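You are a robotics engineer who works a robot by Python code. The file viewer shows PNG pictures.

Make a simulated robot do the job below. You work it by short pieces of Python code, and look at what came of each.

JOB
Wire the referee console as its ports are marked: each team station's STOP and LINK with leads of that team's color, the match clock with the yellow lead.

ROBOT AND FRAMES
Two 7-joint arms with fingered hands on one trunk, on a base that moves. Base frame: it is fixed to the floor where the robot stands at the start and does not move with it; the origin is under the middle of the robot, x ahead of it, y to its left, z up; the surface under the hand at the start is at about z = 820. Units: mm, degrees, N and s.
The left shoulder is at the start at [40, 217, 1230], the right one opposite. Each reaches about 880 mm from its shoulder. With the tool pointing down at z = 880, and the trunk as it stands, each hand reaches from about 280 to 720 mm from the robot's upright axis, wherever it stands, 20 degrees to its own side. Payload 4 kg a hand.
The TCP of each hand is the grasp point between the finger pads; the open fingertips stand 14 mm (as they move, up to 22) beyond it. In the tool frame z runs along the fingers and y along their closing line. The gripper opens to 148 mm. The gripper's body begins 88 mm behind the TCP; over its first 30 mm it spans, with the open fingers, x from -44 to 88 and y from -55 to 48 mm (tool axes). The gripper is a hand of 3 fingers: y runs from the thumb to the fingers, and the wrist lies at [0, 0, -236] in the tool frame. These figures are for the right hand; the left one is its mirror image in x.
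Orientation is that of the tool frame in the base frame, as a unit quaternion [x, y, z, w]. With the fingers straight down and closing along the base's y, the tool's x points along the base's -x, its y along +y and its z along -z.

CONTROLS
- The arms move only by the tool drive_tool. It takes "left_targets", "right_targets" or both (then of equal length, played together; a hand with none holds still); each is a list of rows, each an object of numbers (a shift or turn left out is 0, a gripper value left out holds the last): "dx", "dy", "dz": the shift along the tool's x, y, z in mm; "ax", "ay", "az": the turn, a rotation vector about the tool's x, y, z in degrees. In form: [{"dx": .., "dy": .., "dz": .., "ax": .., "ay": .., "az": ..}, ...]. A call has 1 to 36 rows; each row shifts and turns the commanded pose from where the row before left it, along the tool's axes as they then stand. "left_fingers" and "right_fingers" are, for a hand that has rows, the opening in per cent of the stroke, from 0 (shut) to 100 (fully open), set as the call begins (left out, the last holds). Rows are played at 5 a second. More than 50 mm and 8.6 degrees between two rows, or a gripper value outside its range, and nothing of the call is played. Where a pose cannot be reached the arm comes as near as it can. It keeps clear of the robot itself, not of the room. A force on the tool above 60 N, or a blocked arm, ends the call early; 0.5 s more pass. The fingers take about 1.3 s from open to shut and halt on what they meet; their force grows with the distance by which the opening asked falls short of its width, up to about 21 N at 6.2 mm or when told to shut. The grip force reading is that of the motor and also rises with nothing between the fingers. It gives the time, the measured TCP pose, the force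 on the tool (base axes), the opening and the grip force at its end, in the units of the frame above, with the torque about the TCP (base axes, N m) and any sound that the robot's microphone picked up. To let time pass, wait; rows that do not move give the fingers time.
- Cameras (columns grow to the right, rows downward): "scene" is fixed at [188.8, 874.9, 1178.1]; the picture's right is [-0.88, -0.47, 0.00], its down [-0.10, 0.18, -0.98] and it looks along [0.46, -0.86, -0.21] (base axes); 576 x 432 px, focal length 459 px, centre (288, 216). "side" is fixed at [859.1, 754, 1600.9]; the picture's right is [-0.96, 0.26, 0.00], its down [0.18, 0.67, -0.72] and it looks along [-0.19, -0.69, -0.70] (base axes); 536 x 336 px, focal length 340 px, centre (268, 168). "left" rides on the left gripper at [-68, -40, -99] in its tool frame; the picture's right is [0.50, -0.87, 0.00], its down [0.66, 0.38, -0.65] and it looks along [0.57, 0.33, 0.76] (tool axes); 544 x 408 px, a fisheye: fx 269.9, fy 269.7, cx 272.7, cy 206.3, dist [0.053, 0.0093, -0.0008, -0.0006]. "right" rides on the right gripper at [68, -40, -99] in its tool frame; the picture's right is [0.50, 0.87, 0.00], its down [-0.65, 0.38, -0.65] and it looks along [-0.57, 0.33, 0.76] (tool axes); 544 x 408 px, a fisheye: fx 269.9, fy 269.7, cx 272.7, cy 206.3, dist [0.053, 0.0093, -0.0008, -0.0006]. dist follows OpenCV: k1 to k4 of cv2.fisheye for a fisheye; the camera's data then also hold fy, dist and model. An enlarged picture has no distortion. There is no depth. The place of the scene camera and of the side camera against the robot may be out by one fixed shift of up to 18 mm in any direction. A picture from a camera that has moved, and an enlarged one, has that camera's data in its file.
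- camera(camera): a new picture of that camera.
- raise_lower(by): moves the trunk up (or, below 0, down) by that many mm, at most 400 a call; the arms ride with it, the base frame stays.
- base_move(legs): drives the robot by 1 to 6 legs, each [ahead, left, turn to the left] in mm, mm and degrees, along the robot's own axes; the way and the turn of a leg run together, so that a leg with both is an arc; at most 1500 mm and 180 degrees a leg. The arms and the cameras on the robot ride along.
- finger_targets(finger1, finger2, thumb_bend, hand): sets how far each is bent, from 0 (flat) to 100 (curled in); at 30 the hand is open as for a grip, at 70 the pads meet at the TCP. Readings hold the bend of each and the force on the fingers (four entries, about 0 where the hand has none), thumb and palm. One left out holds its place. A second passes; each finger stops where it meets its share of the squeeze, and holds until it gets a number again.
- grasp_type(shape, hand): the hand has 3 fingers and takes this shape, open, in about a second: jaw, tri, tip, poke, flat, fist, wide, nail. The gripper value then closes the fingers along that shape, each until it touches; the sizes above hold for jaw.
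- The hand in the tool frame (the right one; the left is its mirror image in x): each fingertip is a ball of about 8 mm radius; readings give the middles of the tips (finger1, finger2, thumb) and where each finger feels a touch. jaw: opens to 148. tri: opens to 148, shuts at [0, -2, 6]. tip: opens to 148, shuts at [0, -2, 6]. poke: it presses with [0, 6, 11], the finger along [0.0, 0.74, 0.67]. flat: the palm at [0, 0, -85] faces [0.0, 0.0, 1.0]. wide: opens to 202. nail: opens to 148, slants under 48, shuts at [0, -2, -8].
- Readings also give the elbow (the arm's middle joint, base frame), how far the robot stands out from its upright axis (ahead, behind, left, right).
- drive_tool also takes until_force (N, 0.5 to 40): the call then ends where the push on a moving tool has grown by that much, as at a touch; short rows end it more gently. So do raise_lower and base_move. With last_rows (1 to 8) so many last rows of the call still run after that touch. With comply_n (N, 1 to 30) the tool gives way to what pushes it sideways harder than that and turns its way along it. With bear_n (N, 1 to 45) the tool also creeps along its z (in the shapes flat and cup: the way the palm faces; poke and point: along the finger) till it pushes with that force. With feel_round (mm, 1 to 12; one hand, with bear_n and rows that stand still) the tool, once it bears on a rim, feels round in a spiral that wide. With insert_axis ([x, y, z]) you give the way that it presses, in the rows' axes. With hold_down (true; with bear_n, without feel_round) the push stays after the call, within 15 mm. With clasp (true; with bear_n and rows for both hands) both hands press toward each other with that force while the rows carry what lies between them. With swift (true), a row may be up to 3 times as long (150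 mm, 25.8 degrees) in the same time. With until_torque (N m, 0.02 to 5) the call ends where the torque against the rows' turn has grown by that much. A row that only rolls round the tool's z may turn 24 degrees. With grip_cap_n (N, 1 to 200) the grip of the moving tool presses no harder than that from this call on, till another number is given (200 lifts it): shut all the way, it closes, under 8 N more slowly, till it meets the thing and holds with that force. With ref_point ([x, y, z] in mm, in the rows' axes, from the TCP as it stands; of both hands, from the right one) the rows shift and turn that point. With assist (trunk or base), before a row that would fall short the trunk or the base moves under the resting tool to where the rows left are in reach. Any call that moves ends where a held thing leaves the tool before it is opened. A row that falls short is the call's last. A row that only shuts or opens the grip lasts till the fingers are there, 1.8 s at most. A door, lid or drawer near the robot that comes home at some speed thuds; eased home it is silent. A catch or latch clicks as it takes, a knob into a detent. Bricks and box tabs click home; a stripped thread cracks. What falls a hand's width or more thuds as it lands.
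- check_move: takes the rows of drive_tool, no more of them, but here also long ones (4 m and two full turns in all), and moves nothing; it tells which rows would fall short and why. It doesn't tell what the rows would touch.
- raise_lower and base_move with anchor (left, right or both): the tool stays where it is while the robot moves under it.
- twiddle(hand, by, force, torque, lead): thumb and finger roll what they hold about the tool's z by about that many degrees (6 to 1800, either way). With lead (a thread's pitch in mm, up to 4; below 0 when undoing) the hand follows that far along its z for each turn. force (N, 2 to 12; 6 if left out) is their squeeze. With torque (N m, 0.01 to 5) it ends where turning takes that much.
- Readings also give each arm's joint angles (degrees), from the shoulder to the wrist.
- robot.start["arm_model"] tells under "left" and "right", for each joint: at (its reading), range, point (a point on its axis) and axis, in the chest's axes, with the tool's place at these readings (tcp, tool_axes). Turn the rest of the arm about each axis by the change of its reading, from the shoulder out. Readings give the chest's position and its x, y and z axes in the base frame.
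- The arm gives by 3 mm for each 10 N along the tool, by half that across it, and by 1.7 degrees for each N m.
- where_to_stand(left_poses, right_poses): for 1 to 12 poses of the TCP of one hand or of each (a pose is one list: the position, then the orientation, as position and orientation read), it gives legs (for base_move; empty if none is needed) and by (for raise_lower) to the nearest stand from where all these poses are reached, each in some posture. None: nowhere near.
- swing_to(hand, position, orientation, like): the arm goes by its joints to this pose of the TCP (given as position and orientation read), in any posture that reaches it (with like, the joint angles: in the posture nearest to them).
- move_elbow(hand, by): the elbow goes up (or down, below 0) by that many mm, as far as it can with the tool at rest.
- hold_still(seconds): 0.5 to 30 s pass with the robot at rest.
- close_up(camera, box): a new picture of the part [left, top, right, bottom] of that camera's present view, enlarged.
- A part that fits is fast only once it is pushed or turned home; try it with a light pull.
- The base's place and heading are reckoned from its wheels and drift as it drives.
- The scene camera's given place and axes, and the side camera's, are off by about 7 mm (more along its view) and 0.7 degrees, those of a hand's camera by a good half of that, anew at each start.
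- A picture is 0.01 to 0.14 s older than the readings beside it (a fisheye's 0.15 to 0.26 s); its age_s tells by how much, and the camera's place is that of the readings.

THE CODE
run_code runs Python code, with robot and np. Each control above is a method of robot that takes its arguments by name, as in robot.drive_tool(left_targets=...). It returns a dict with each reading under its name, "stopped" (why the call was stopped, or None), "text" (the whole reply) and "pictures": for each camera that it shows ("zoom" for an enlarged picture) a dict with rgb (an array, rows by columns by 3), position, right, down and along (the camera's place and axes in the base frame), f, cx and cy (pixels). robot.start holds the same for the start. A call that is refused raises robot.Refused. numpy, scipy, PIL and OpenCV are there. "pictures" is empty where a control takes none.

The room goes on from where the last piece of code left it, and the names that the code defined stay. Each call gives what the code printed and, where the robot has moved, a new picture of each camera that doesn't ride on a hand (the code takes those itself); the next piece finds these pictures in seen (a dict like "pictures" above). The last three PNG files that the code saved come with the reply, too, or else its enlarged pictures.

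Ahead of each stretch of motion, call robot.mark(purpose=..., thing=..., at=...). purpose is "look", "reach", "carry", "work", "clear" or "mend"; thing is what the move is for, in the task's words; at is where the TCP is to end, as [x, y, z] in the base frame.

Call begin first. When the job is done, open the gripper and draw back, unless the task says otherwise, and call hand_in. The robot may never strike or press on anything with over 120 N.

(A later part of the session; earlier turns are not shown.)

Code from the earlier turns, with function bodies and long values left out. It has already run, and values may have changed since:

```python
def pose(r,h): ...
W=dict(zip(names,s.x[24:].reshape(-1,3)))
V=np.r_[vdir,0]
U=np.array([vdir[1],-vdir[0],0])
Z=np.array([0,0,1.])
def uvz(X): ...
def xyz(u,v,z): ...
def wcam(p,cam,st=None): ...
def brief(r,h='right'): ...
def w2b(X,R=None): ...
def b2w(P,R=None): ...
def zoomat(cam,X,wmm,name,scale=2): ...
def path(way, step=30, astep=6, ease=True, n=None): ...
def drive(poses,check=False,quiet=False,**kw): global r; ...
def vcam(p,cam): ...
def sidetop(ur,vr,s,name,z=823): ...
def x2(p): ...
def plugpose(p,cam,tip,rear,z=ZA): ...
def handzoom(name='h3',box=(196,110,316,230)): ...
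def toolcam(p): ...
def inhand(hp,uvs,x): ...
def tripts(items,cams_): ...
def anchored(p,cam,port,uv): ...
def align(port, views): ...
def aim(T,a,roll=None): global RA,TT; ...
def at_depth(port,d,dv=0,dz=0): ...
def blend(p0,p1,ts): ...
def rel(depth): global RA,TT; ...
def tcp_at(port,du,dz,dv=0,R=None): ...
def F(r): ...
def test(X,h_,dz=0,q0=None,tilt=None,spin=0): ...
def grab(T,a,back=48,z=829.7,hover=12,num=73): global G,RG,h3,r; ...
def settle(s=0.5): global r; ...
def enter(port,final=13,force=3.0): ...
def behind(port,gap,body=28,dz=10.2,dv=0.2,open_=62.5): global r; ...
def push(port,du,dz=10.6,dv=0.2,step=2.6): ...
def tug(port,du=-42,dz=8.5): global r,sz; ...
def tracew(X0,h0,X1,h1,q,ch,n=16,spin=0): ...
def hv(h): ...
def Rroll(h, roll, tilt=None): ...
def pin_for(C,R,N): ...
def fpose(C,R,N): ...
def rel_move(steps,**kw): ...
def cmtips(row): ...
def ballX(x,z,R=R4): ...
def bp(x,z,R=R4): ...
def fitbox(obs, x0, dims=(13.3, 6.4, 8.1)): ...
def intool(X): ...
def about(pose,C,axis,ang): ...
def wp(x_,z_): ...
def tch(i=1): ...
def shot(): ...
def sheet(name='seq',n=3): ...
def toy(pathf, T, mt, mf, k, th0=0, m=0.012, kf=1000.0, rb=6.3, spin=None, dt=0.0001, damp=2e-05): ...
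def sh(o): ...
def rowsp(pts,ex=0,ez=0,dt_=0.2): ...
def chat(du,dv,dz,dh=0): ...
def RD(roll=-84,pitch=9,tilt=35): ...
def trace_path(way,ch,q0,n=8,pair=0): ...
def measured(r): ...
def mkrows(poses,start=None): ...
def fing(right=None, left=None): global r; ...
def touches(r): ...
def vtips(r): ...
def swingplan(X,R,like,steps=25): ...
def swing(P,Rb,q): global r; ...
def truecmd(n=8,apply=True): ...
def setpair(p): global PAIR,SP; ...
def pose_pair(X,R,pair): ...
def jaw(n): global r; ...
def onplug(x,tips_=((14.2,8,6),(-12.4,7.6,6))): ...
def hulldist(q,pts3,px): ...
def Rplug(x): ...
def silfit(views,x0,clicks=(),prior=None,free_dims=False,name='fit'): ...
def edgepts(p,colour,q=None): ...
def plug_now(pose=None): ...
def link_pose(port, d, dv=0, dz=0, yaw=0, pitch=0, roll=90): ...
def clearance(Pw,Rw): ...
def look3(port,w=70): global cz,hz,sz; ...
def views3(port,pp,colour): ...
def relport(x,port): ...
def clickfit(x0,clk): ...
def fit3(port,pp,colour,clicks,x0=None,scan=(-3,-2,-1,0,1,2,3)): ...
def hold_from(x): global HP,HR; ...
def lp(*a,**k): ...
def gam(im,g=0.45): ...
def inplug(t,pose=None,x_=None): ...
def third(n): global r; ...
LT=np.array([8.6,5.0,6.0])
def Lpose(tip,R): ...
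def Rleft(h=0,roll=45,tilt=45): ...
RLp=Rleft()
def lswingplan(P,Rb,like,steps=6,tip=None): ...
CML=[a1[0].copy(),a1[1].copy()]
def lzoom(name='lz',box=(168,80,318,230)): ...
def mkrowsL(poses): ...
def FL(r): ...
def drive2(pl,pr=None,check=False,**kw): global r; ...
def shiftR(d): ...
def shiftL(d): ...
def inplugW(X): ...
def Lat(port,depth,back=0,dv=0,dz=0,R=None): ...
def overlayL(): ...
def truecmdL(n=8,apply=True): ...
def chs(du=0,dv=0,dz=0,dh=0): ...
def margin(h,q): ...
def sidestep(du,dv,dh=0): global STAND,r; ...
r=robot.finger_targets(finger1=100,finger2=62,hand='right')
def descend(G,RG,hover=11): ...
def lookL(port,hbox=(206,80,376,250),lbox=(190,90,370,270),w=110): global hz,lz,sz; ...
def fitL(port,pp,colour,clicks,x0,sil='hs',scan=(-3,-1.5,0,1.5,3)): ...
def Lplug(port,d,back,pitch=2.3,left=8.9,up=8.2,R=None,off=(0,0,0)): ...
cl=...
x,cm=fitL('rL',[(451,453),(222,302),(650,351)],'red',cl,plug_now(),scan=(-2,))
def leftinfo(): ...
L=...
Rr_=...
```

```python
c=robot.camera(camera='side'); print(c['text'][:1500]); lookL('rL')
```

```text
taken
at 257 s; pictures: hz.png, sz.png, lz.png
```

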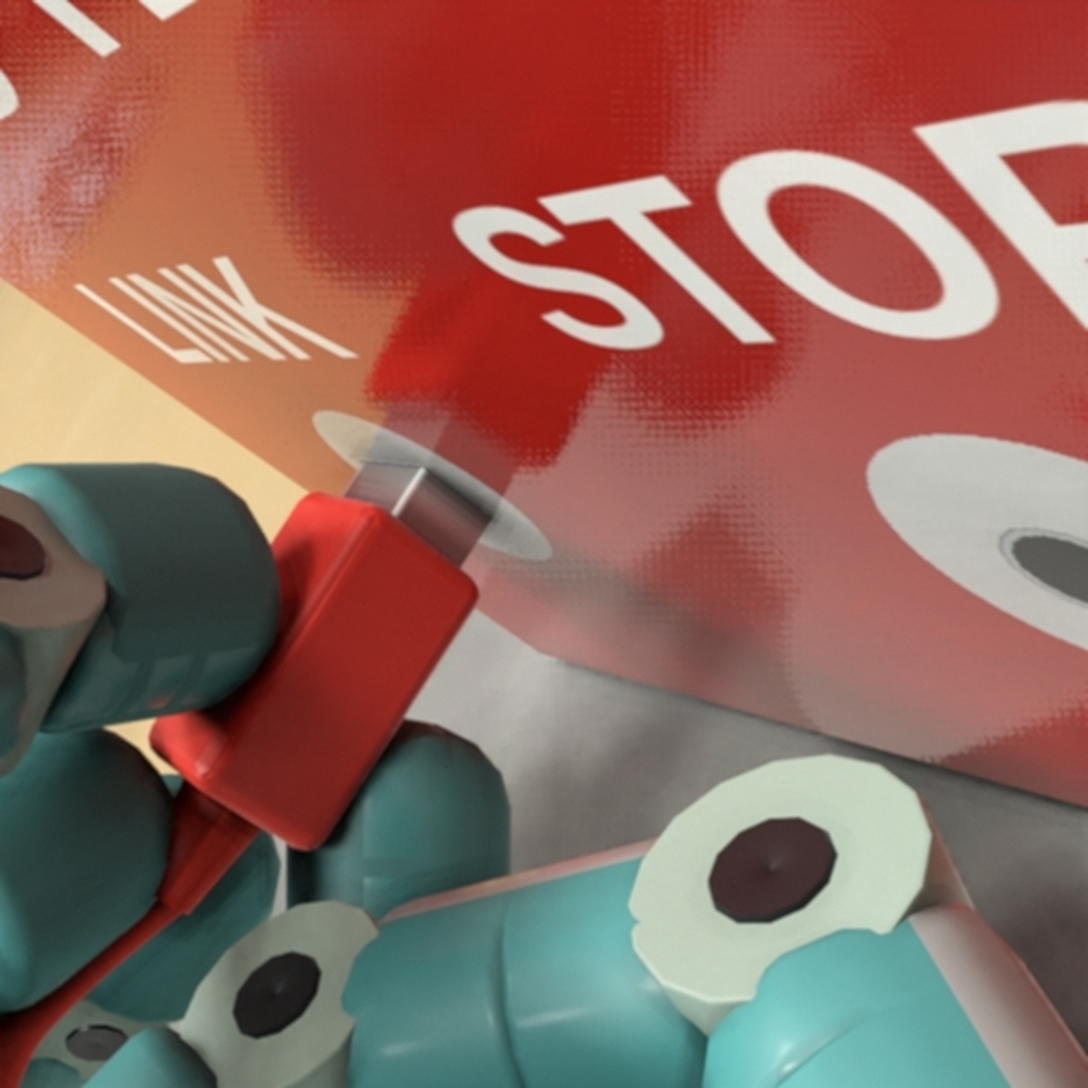

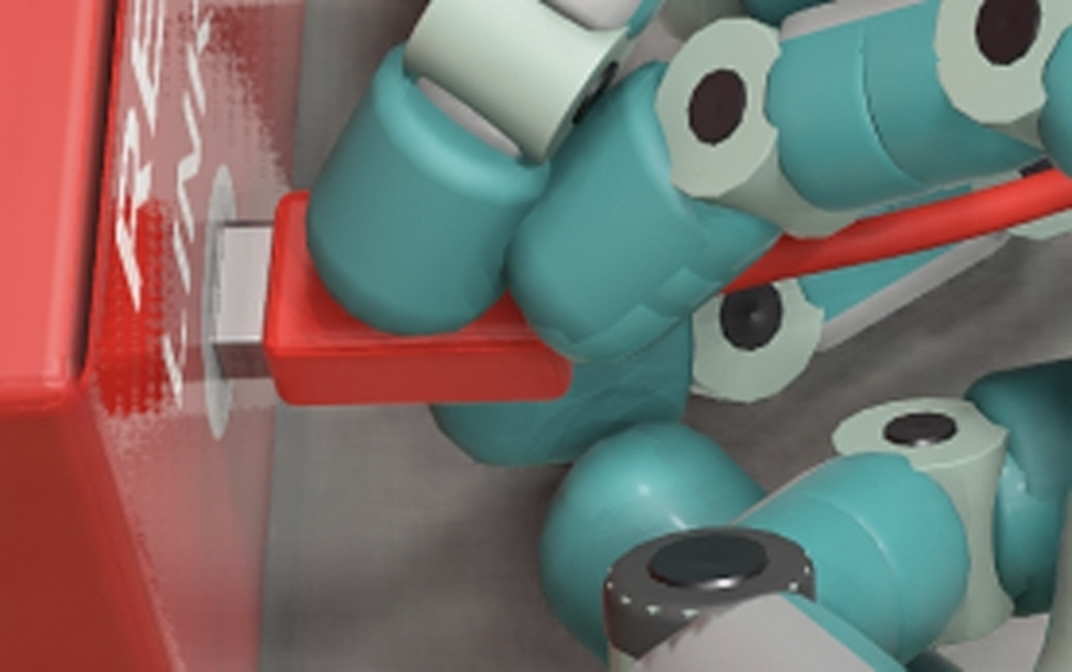

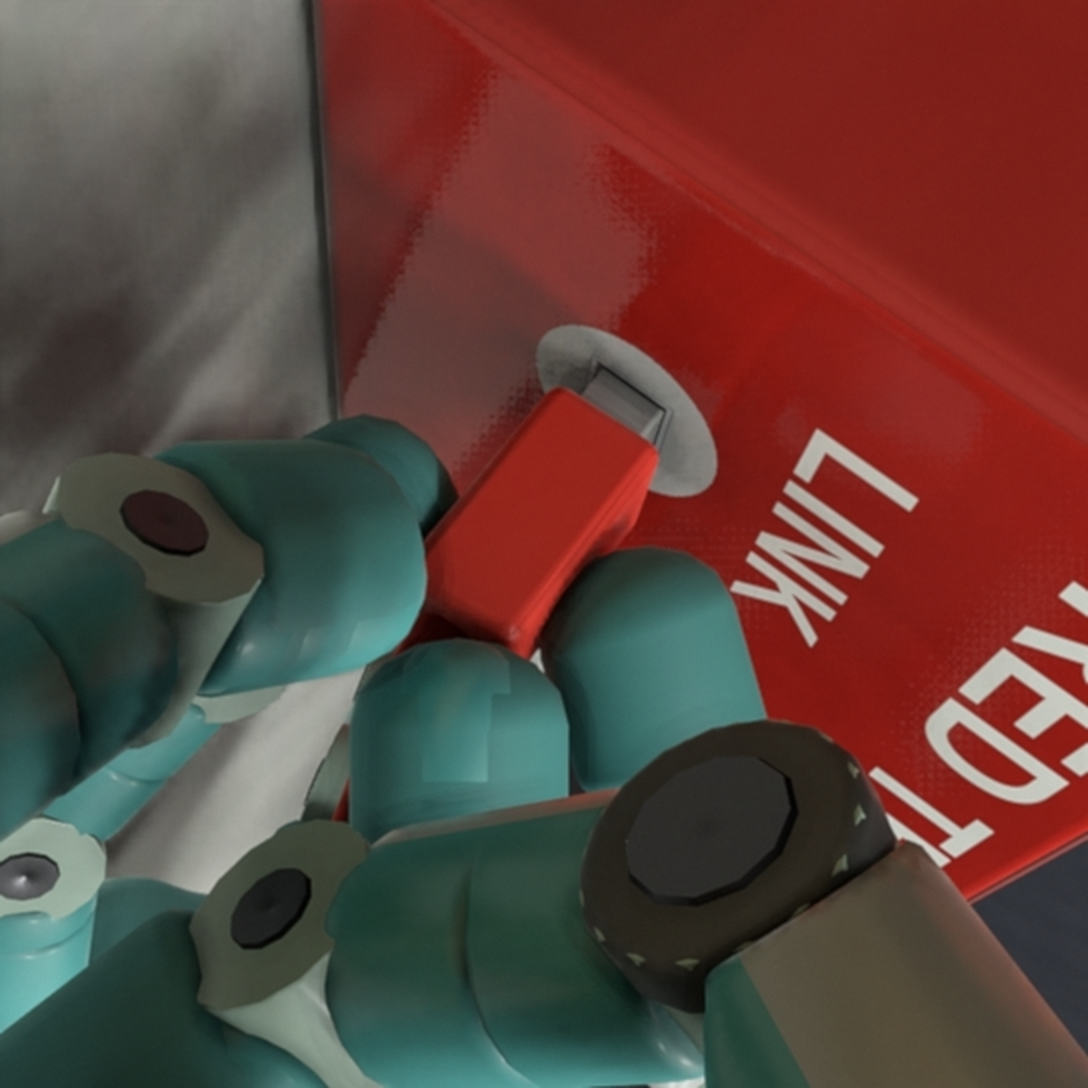

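```python
robot.mark(purpose='mend',thing='left fingertips astride the red LINK plug',at=list(map(float,CML[0])))
drive2([shiftL(xyz(*d)) for d in ((-4,0.5,1.5),(-11,3,4),(-17,8,8),(-20,12,11))])
r=robot.finger_targets(finger1=62.5,finger2=62.5,hand='left'); print(r['left_bend'],r['left_fingertips']); brief(r); touches(r)
lookL('rL')
```

```text
t 258.5 stop None P [851.5 463.7 884.1] uvz [727.69 640.73 884.1 ] F [0.4, -0.4, 0.5] T [-0.02, -0.01, 0.02] q [  54.   24.  -66.   73. -121.   32.   34.] base [170.1, 440.2, 0.8]
   bend [69.0, 69.0, 100.0] ff [0.1, 0.0, 0.0, 0.1, 0.1, 0.0] tips [[-9.3, 5.1, 6.1], [8.2, 4.6, 6.2], [-0.2, 26.7, -40.8]] grip 0.0
   > right_touch: [-, [-6.8, 0.0, 6.3], [-1.8, -13.7, 7.6]]
   > left joints allow a turn about the tool's z of: [290.0, -190.0]
   left meas-cmd [ 0.05 -0.3  -0.62] | right [-1.38  1.33 -0.64] ff [0.0, 3.1, 0.0, 0.0, 2.8, 0.0]
   left force u,v,z [ 0.48 -0.3   0.5 ] ff [0.1, 0.0, 0.0, 0.1, 0.1, 0.0] touch None
   force u,v,z [-0.75  0.14  0.2 ]
[62.0, 62.0, 100.0] [[-19.1, 11.1, 6.7], [20.2, 11.3, 6.2], [0.2, 28.5, -39.8]]
t 259.8 stop None P [877.1 412.9 859.4] uvz [763.91 596.86 859.4 ] F [-0.8, -0.4, -0.4] T [0.0, -0.02, 0.04] q [  32.    8.  -25.   58.  -81.   28. -108.] base [170.1, 440.2, 0.8]
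   bend [100.0, 69.0, 34.0] ff [0.0, 3.1, 0.0, 0.0, 2.7, 0.0] tips [[-17.6, -11.0, -45.5], [-9.4, 5.6, 6.1], [-0.4, -18.4, 7.1]] grip 3.0
   > right_touch: [-, [-8.2, -0.3, 6.8], [-0.3, -12.9, 7.9]]
   touch f2 x 3.8 down 9.7 fwd -2.0
   touch th x -11.0 down 10.3 fwd -1.0
at 260 s; pictures: scene, side, hz.png, sz.png, lz.png
```

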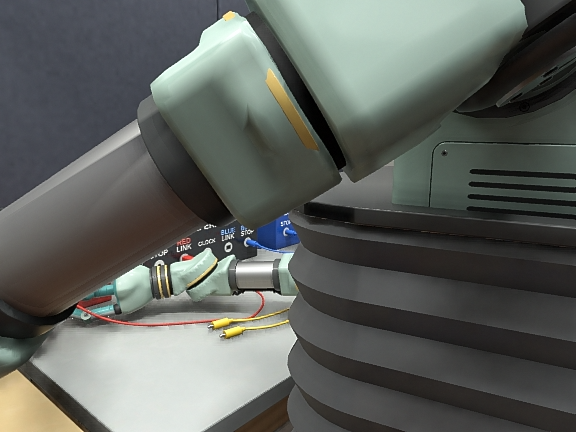

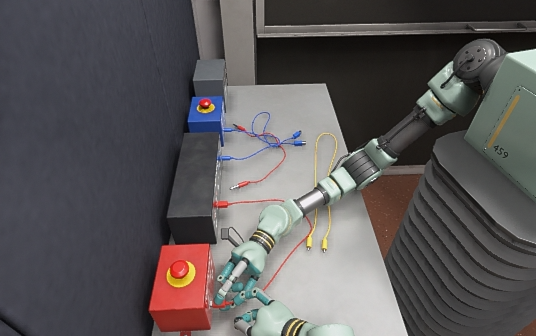

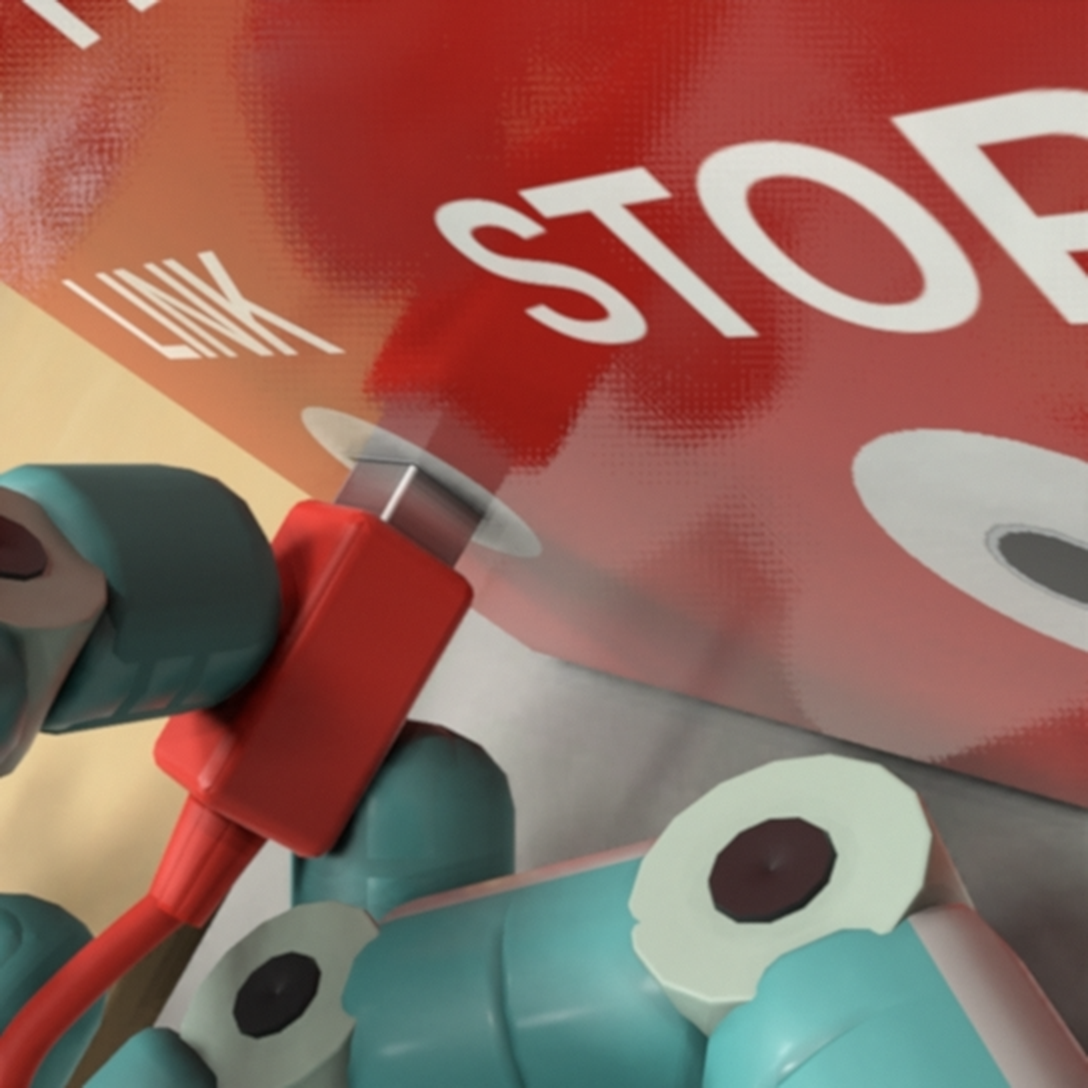

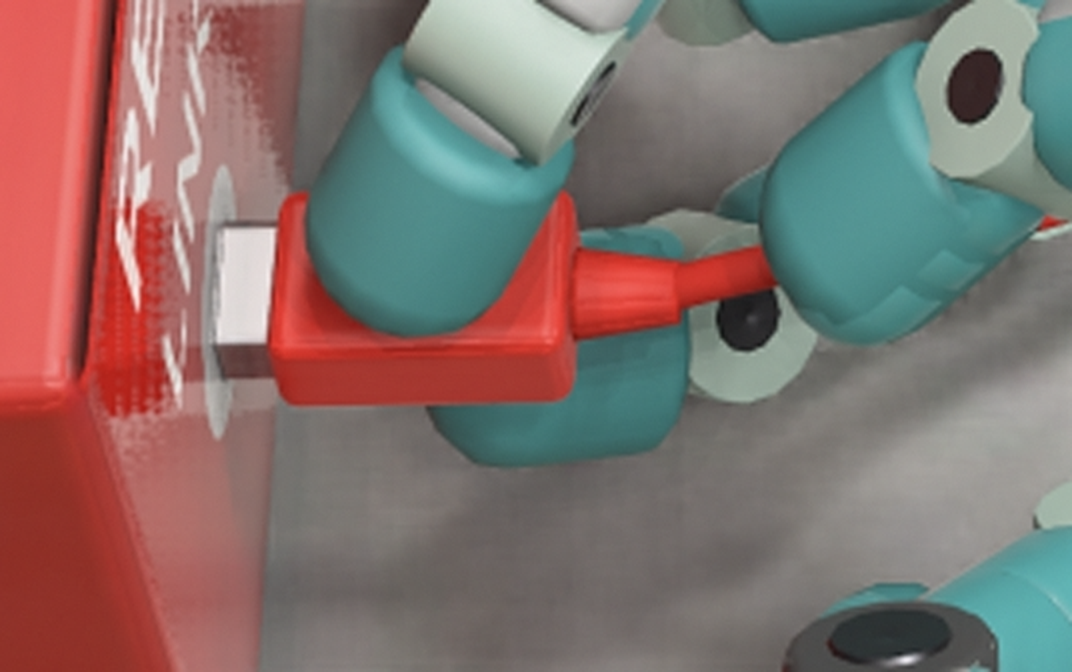

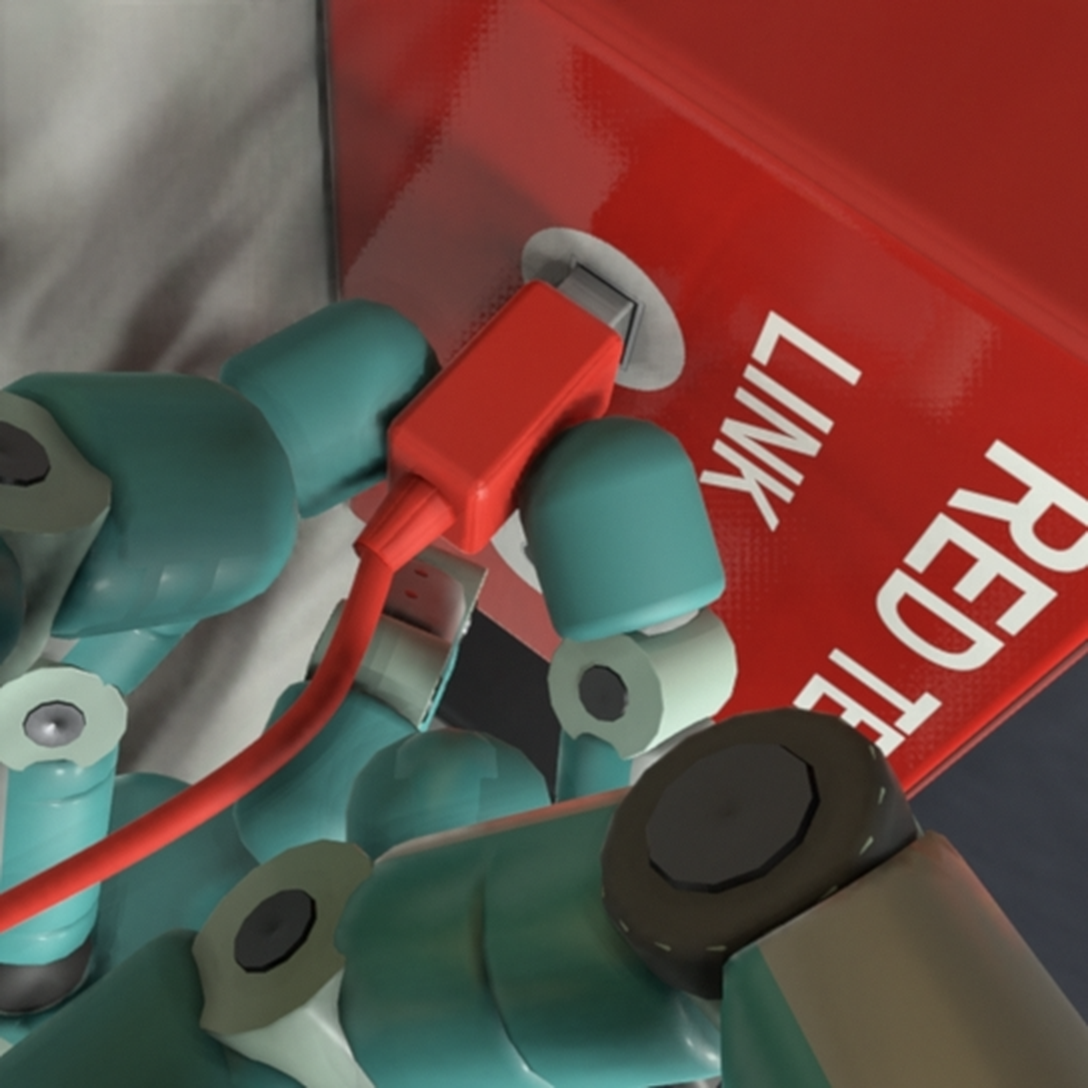

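```python
jaw(65)
LM=np.array([0,6.3,6.0]); DG=(V+Z)/np.sqrt(2)
def Lbeh(port,d,back=0,up=1.0,dv=0,dz=0,R=None):
    R=RLp if R is None else R; dg=-R@np.array([0,1,1.]); dg-=U*(dg@U); dg/=np.linalg.norm(dg)
    return w2b(W[port]+U*(d-48.8-back)+dg*up+V*dv+Z*dz-R@LM,R)
pr=[shiftR(xyz(*d)) for d in ((0,-2,2.3),(-2,-10,3.8),(-6,-24,7),(-14,-40,18),(-28,-58,42),(-42,-72,62),(-46,-76,68),(-46,-76,68))]
tgL=Lbeh('rL',7,3,5,0.8,0.3)
pl=[tuple(CML)]*3+blend(CML,tgL,[.2,.6,.9,1,1])
drive2(pl,pr)
sz=zoomat('side',W['rL']-U*30+V*5,110,'sz'); lz=lzoom('lz',(190,110,370,290))
```

```text
t 261.0 bend [100.0, 65.0, 35.0] ff [0.1, 0.0, 0.1, 0.1, 0.6, 0.0] tips [[14.2, 8.1, 5.2], [-17.1, 9.3, 6.3]]
   touch th x -10.6 down 11.0 fwd -2.3
t 263.7 stop None P [861.8 439.3 873.1] uvz [743.14 619.21 873.1 ] F [-0.3, -1.0, -0.4] T [-0.01, -0.01, -0.03] q [  54.   19.  -66.   67. -119.   31.   32.] base [170.1, 440.2, 0.8]
   bend [62.0, 62.0, 100.0] ff [0.0, 0.1, 0.0, 0.1, 0.0, 0.1] tips [[-19.1, 11.1, 6.7], [20.2, 11.3, 6.2], [-0.5, 29.4, -38.8]] grip 0.0
   > left joints allow a turn about the tool's z of: [300.0, -190.0]
   > right joints allow a turn about the tool's z of: [210.0, -190.0]
   left meas-cmd [ 0.43  1.87 -1.37] | right [-1.18 -0.07 -1.17] ff [0.0, 0.1, 0.1, 0.0, 0.1, 0.0]
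   left force u,v,z [-0.07 -1.04 -0.4 ] ff [0.0, 0.1, 0.0, 0.1, 0.0, 0.1] touch None
   force u,v,z [-0.15 -0.24 -0.7 ]
at 264 s; pictures: scene, side, sz.png, lz.png
```

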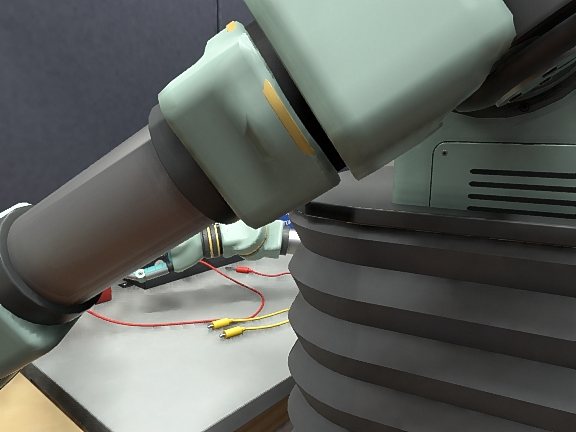

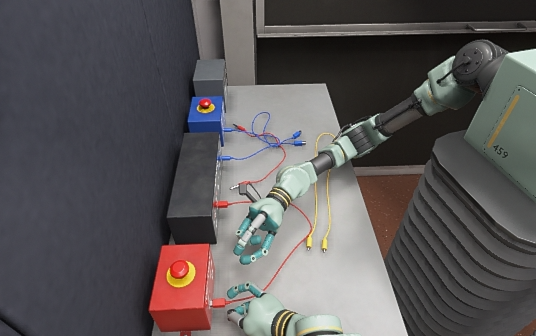

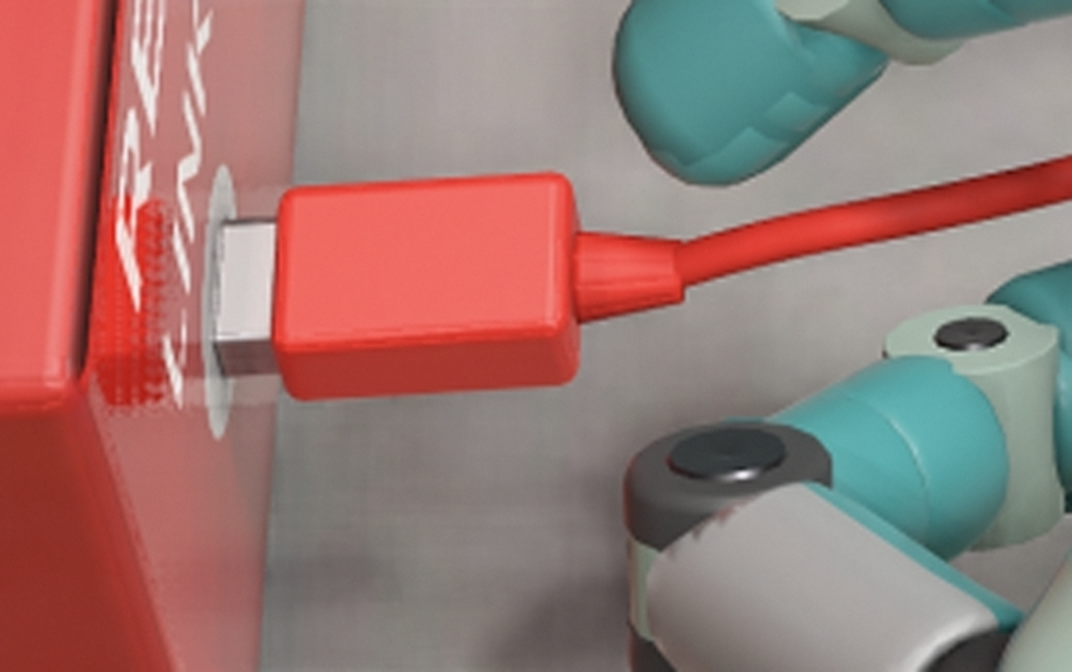

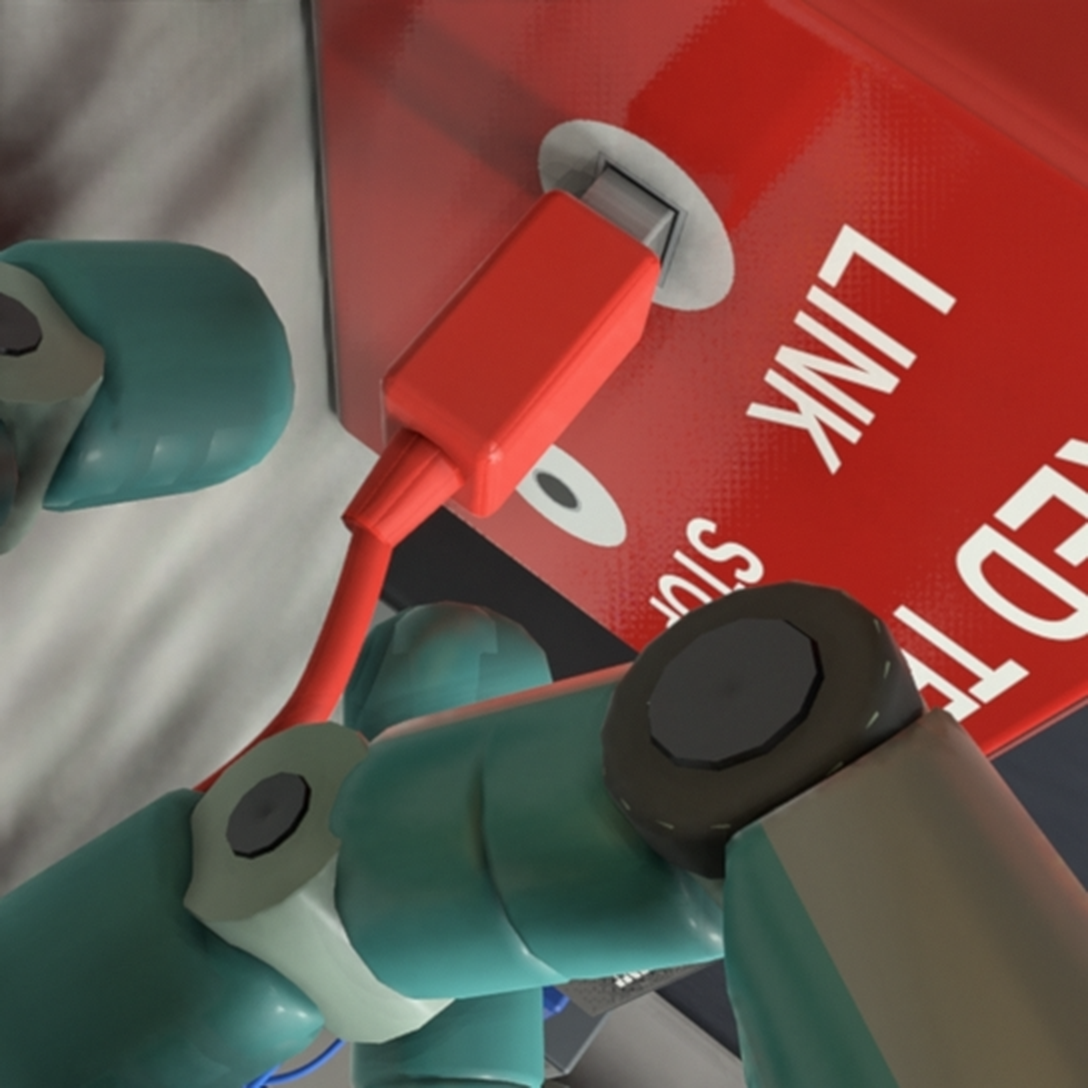

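```python
qs=anchored(sz,'side','rL',(222,302)); ql_=anchored(lz,'left','rL',(635,218))
ck=[(qs,(-23,0,0),(683,272),0.25),(ql_,(-23,0,0),(367,531),0.25),(qs,(14,4,-6),(274,340),0.25),(ql_,(14,4,-6),(640,244),0.25),(ql_,(14,-4,-6),(579,197),0.25)]
x=silfit([(qs,edgepts(sz,'red'))],np.r_[uvz(W['rL']-U*20),0,0,90],clicks=ck); relport(x,'rL')
Pl,Rl=b2w(*pose(r,'left')); offL=ql_['position']-wcam(lz,'left')['position']
print('M in plug: meas',inplugW(Pl+Rl@LM).round(1),'anchored',inplugW(Pl+Rl@LM+offL).round(1),'cmd',inplugW(b2w(*CML)[0]+b2w(*CML)[1]@LM).round(1))
```

```text
side port residual [ 0.06 -0.27  0.13]
   left port residual [-0.05  0.07 -0.39]
centre [766.  590.2 864.2] head 0.4 pitch 0.8 roll 93.7 sd [0.1 0.1 0.2 0.4 0.6 1. ] n [170] rms 0.52 
   tip - port uvz [ 7.07 -0.57 -0.68]
M in plug: meas [-25.    7.2   2.4] anchored [-25.    7.2   2. ] cmd [-25.4   5.3   3.8]
at 264 s; pictures: fit.png
```

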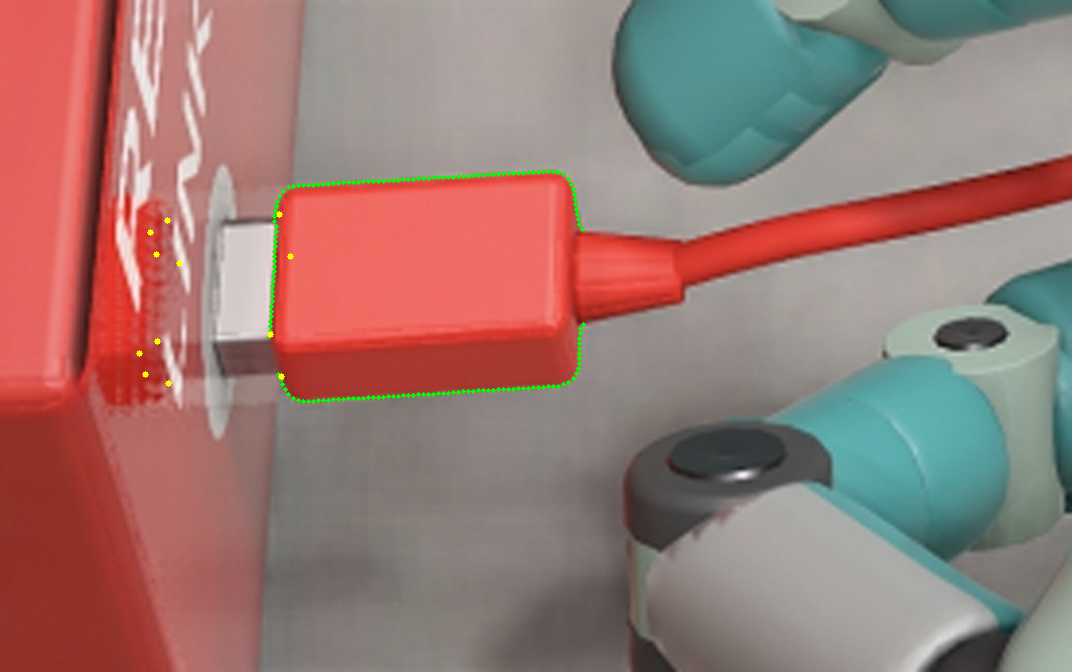

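```python
d=xyz(3.0,-6.0,-1.0)
drive2([shiftL(d*k) for k in (.35,.8,1,1)])
Pl,Rl=b2w(*pose(r,'left')); print('M in plug: meas',inplugW(Pl+Rl@LM).round(1))
def lfing(n):
    global r
    r=robot.finger_targets(finger1=float(n),finger2=float(n),hand='left'); print('   t',r['time'],r['left_bend'],r['left_fingertips'][:2]); FL(r)
lfing(72)
Pl,Rl=b2w(*pose(r,'left')); print([inplugW(Pl+Rl@np.array(t)).round(1).tolist() for t in r['left_fingertips'][:2]])
sz=zoomat('side',W['rL']-U*30+V*5,110,'sz'); lz=lzoom('lz',(190,110,370,290))
```

```text
t 264.7 stop None P [861.9 433.  873.3] uvz [744.63 613.09 873.3 ] F [0.0, -0.3, -0.9] T [0.02, -0.01, 0.05] q [  54.   18.  -66.   67. -120.   31.   32.] base [170.1, 440.2, 0.8]
   bend [62.0, 62.0, 100.0] ff [0.0, 0.0, 0.1, 0.0, 0.0, 0.0] tips [[-19.1, 11.1, 6.7], [20.2, 11.3, 6.2], [0.5, 28.0, -38.1]] grip 0.1
   > left joints allow a turn about the tool's z of: [300.0, -190.0]
   left meas-cmd [-1.08  1.75 -0.17] | right [-1.31 -0.09 -1.34] ff [0.0, 0.1, 0.0, 0.1, 0.1, 0.0]
   left force u,v,z [ 0.07 -0.29 -0.9 ] ff [0.0, 0.0, 0.1, 0.0, 0.0, 0.0] touch None
   force u,v,z [-0.09  0.39  0.5 ]
M in plug: meas [-23.6   1.    2.6]
   t 266.1 [69.0, 70.0, 100.0] [[-8.7, 2.8, 6.6], [8.1, 2.0, 6.2]]
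   left force u,v,z [-1.83  0.16  0.  ] ff [8.7, 6.9, 0.1, 0.0, 0.0, 0.0] touch [[-4.1, 2.8, 6.8], [2.9, 3.1, 6.7], None]
[[-22.4, 8.4, -3.0], [-22.3, -2.9, 9.5]]
at 266 s; pictures: scene, side, sz.png, lz.png
```

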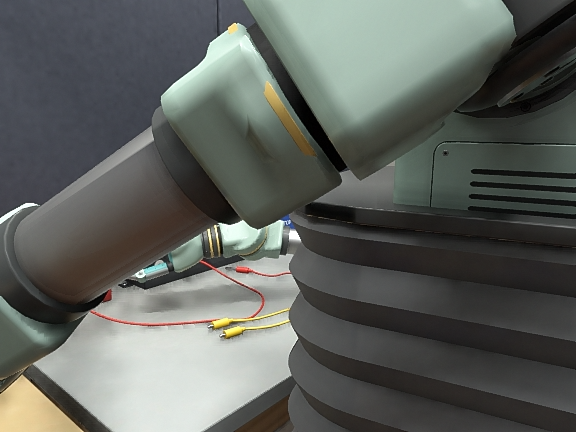

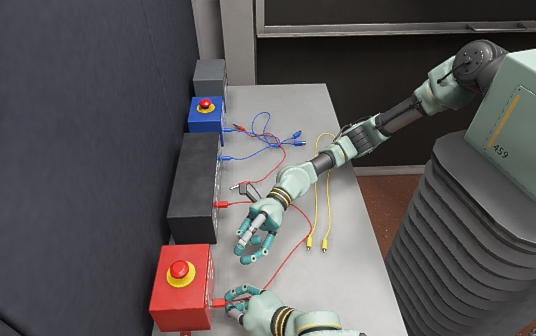

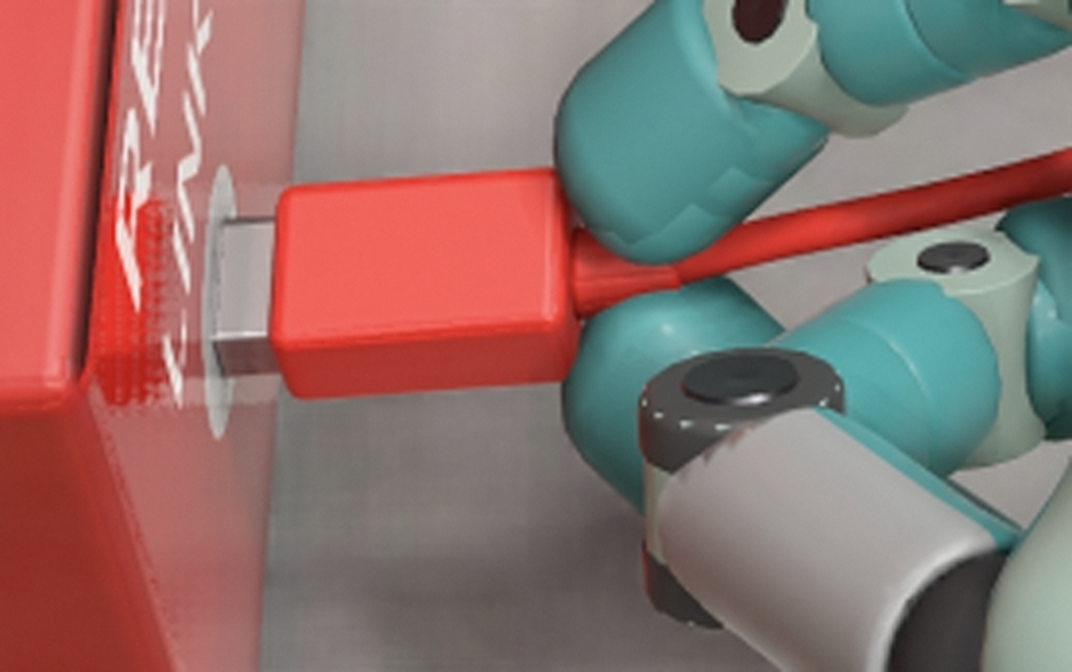

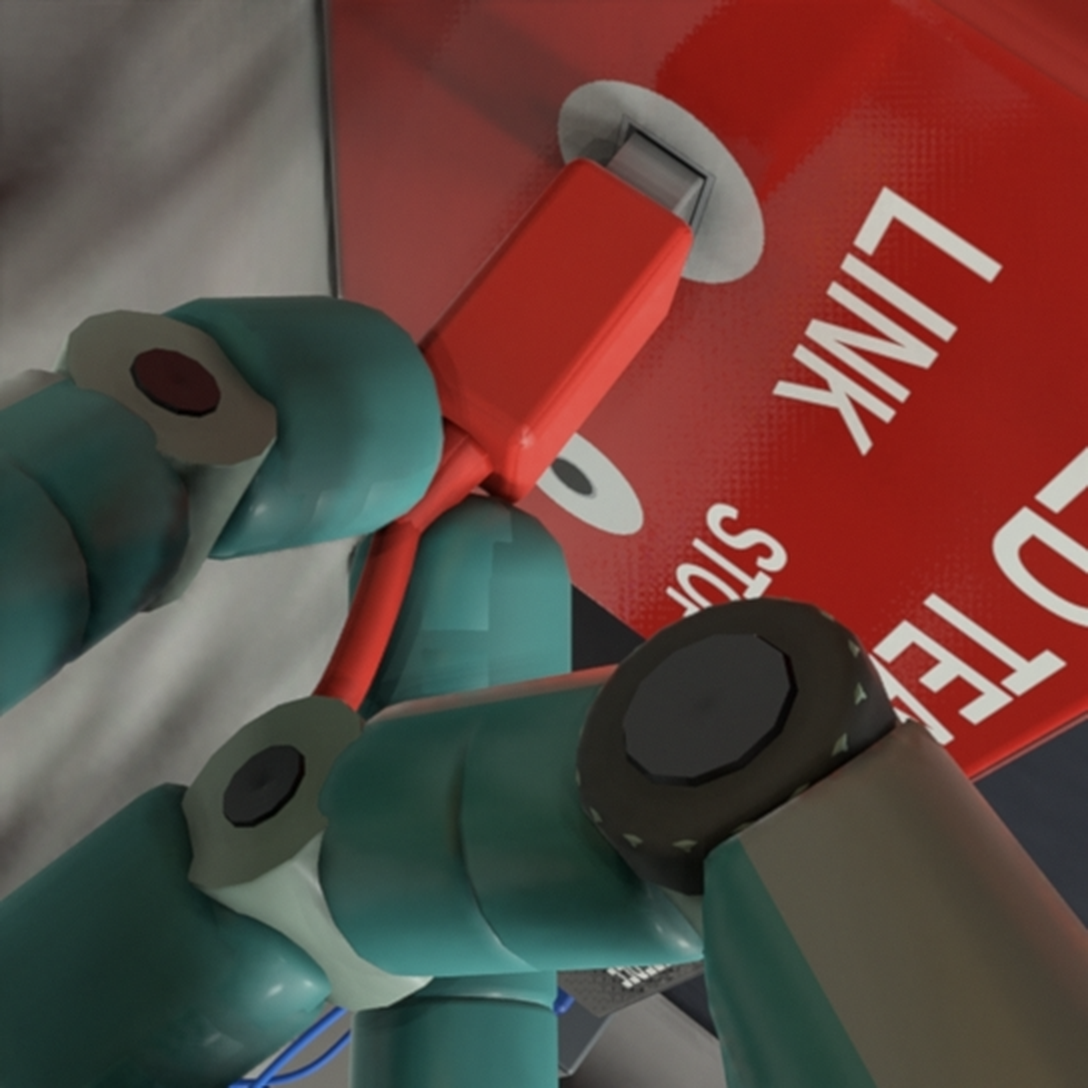

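```python
robot.mark(purpose='work',thing='red LINK plug into the red station LINK port',at=list(map(float,shiftL(U*7)[0])))
drive2([shiftL(U*a-DG*min(a/5,1)*1.2+V*a*0.06) for a in (1.5,3.8,6.2,8.6,11,12.8,12.8,12.8)])
sz=zoomat('side',W['rL']-U*30+V*5,110,'sz'); lz=lzoom('lz',(190,110,370,290))
```

```text
t 267.9 stop None P [867.8 430.  869.2] uvz [751.05 611.47 869.2 ] F [-13.6, 2.5, 0.7] T [-0.01, 0.09, -0.04] q [  55.   16.  -67.   62. -115.   30.   27.] base [170.0, 440.2, 0.8]
   bend [70.0, 70.0, 100.0] ff [13.8, 10.6, 0.0, 0.0, 0.0, 0.1] tips [[-9.0, 2.4, 4.0], [8.0, 2.7, 4.6], [0.3, 28.5, -40.4]] grip 12.1
   > left_touch: [[-5.2, 2.0, 5.6], [3.9, 1.9, 5.1], -]
   > left joints allow a turn about the tool's z of: [210.0, -190.0]
   > heard: snap
   left meas-cmd [-7.47  0.2  -3.42] | right [-2.48  0.02 -1.49] ff [0.0, 0.0, 0.1, 0.1, 0.0, 0.1]
   left force u,v,z [-14.42   0.1    0.15] ff [13.8, 10.6, 0.0, 0.0, 0.0, 0.1] touch [[-5.2, 2.0, 5.6], [3.9, 1.9, 5.1], None]
   force u,v,z [ 0.02 -0.17 -0.09]
at 268 s; pictures: scene, side, sz.png, lz.png
```

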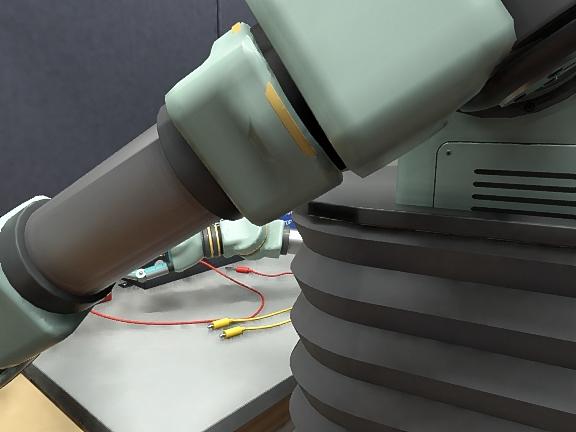

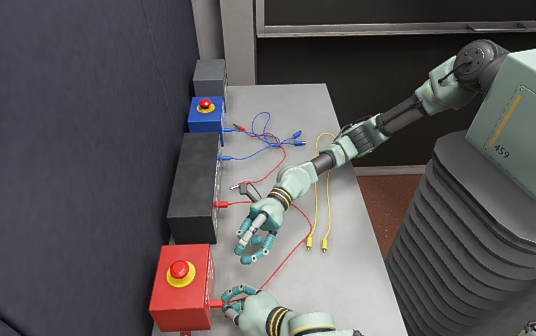

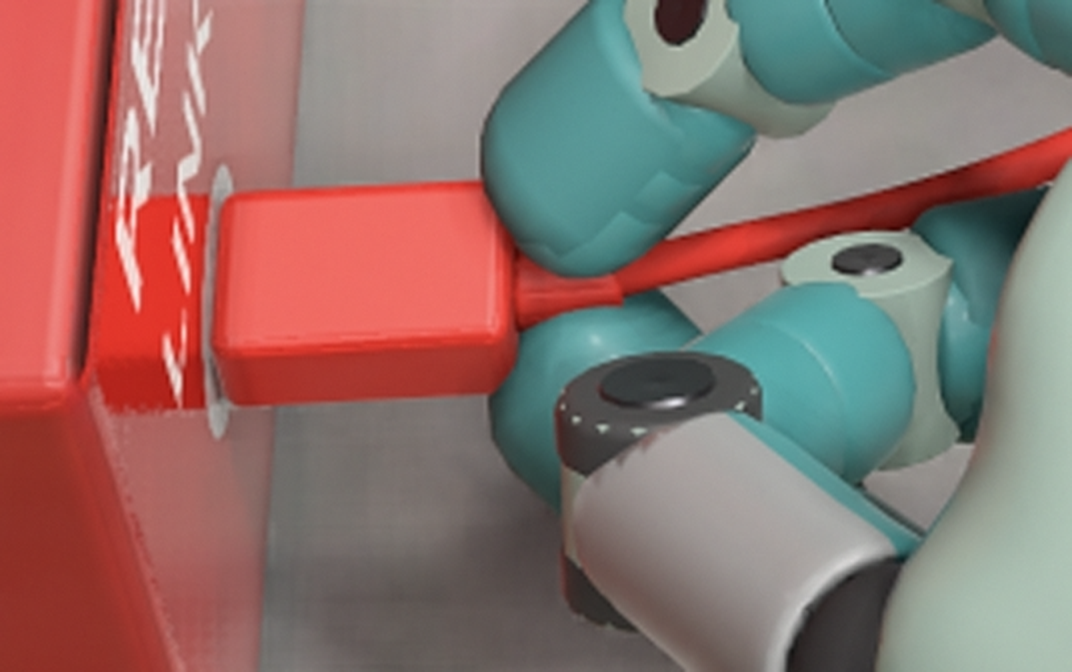

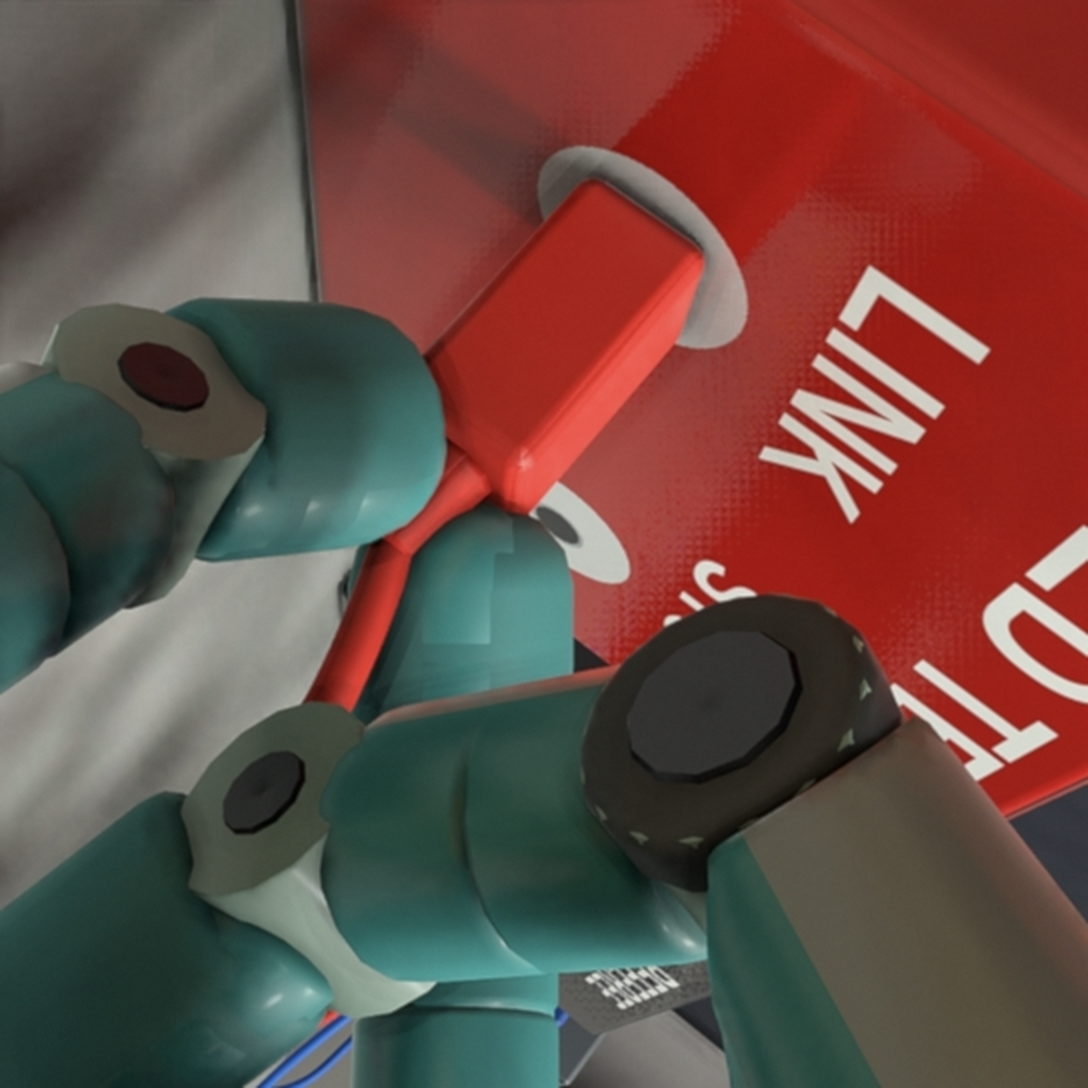

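```python
robot.mark(purpose='work',thing='light pull on the red LINK plug in the red station',at=list(map(float,shiftL(-U*11)[0])))
drive2([shiftL(-U*a+Z*min(a/7,1)*0.3) for a in (3,6.5,9,10.5,10.5,10.5)])
robot.mark(purpose='clear',thing='red LINK plug in the red station',at=list(map(float,shiftL(xyz(-70,50,70))[0])))
lfing(63)
sz=zoomat('side',W['rL']-U*30+V*5,110,'sz',1)
m1=sidetop((480,800),(-280,260),2.2,'m1')
```

```text
t 269.2 stop None P [866.  428.9 871.9] uvz [749.54 610.   871.9 ] F [-0.6, -1.5, -0.5] T [0.03, 0.05, 0.0] q [  54.   18.  -66.   66. -120.   31.   32.] base [170.3, 440.2, 0.8]
   bend [70.0, 71.0, 100.0] ff [7.9, 6.2, 0.0, 0.0, 0.0, 0.0] tips [[-9.9, 0.4, 4.4], [8.2, 1.1, 4.3], [0.7, 28.7, -39.7]] grip 7.6
   > left_touch: [[-5.0, 0.1, 5.2], [3.7, -0.8, 7.5], -]
   > left joints allow a turn about the tool's z of: [300.0, -190.0]
   left meas-cmd [ 1.52 -1.26 -1.02] | right [ 0.12  0.24 -2.11] ff [0.0, 0.0, 0.1, 0.0, 0.0, 0.0]
   left force u,v,z [ 0.78 -1.17  0.06] ff [7.9, 6.2, 0.0, 0.0, 0.0, 0.0] touch [[-5.0, 0.1, 5.2], [3.7, -0.8, 7.5], None]
   force u,v,z [ 0.1   0.27 -0.3 ]
   t 270.2 [63.0, 63.0, 100.0] [[-19.0, 10.8, 5.0], [18.7, 9.9, 4.7]]
   left force u,v,z [ 0.31 -0.42  0.1 ] ff [0.1, 0.0, 0.0, 0.0, 0.0, 0.1] touch None
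at 270 s; pictures: scene, side, sz.png, m1.png
```

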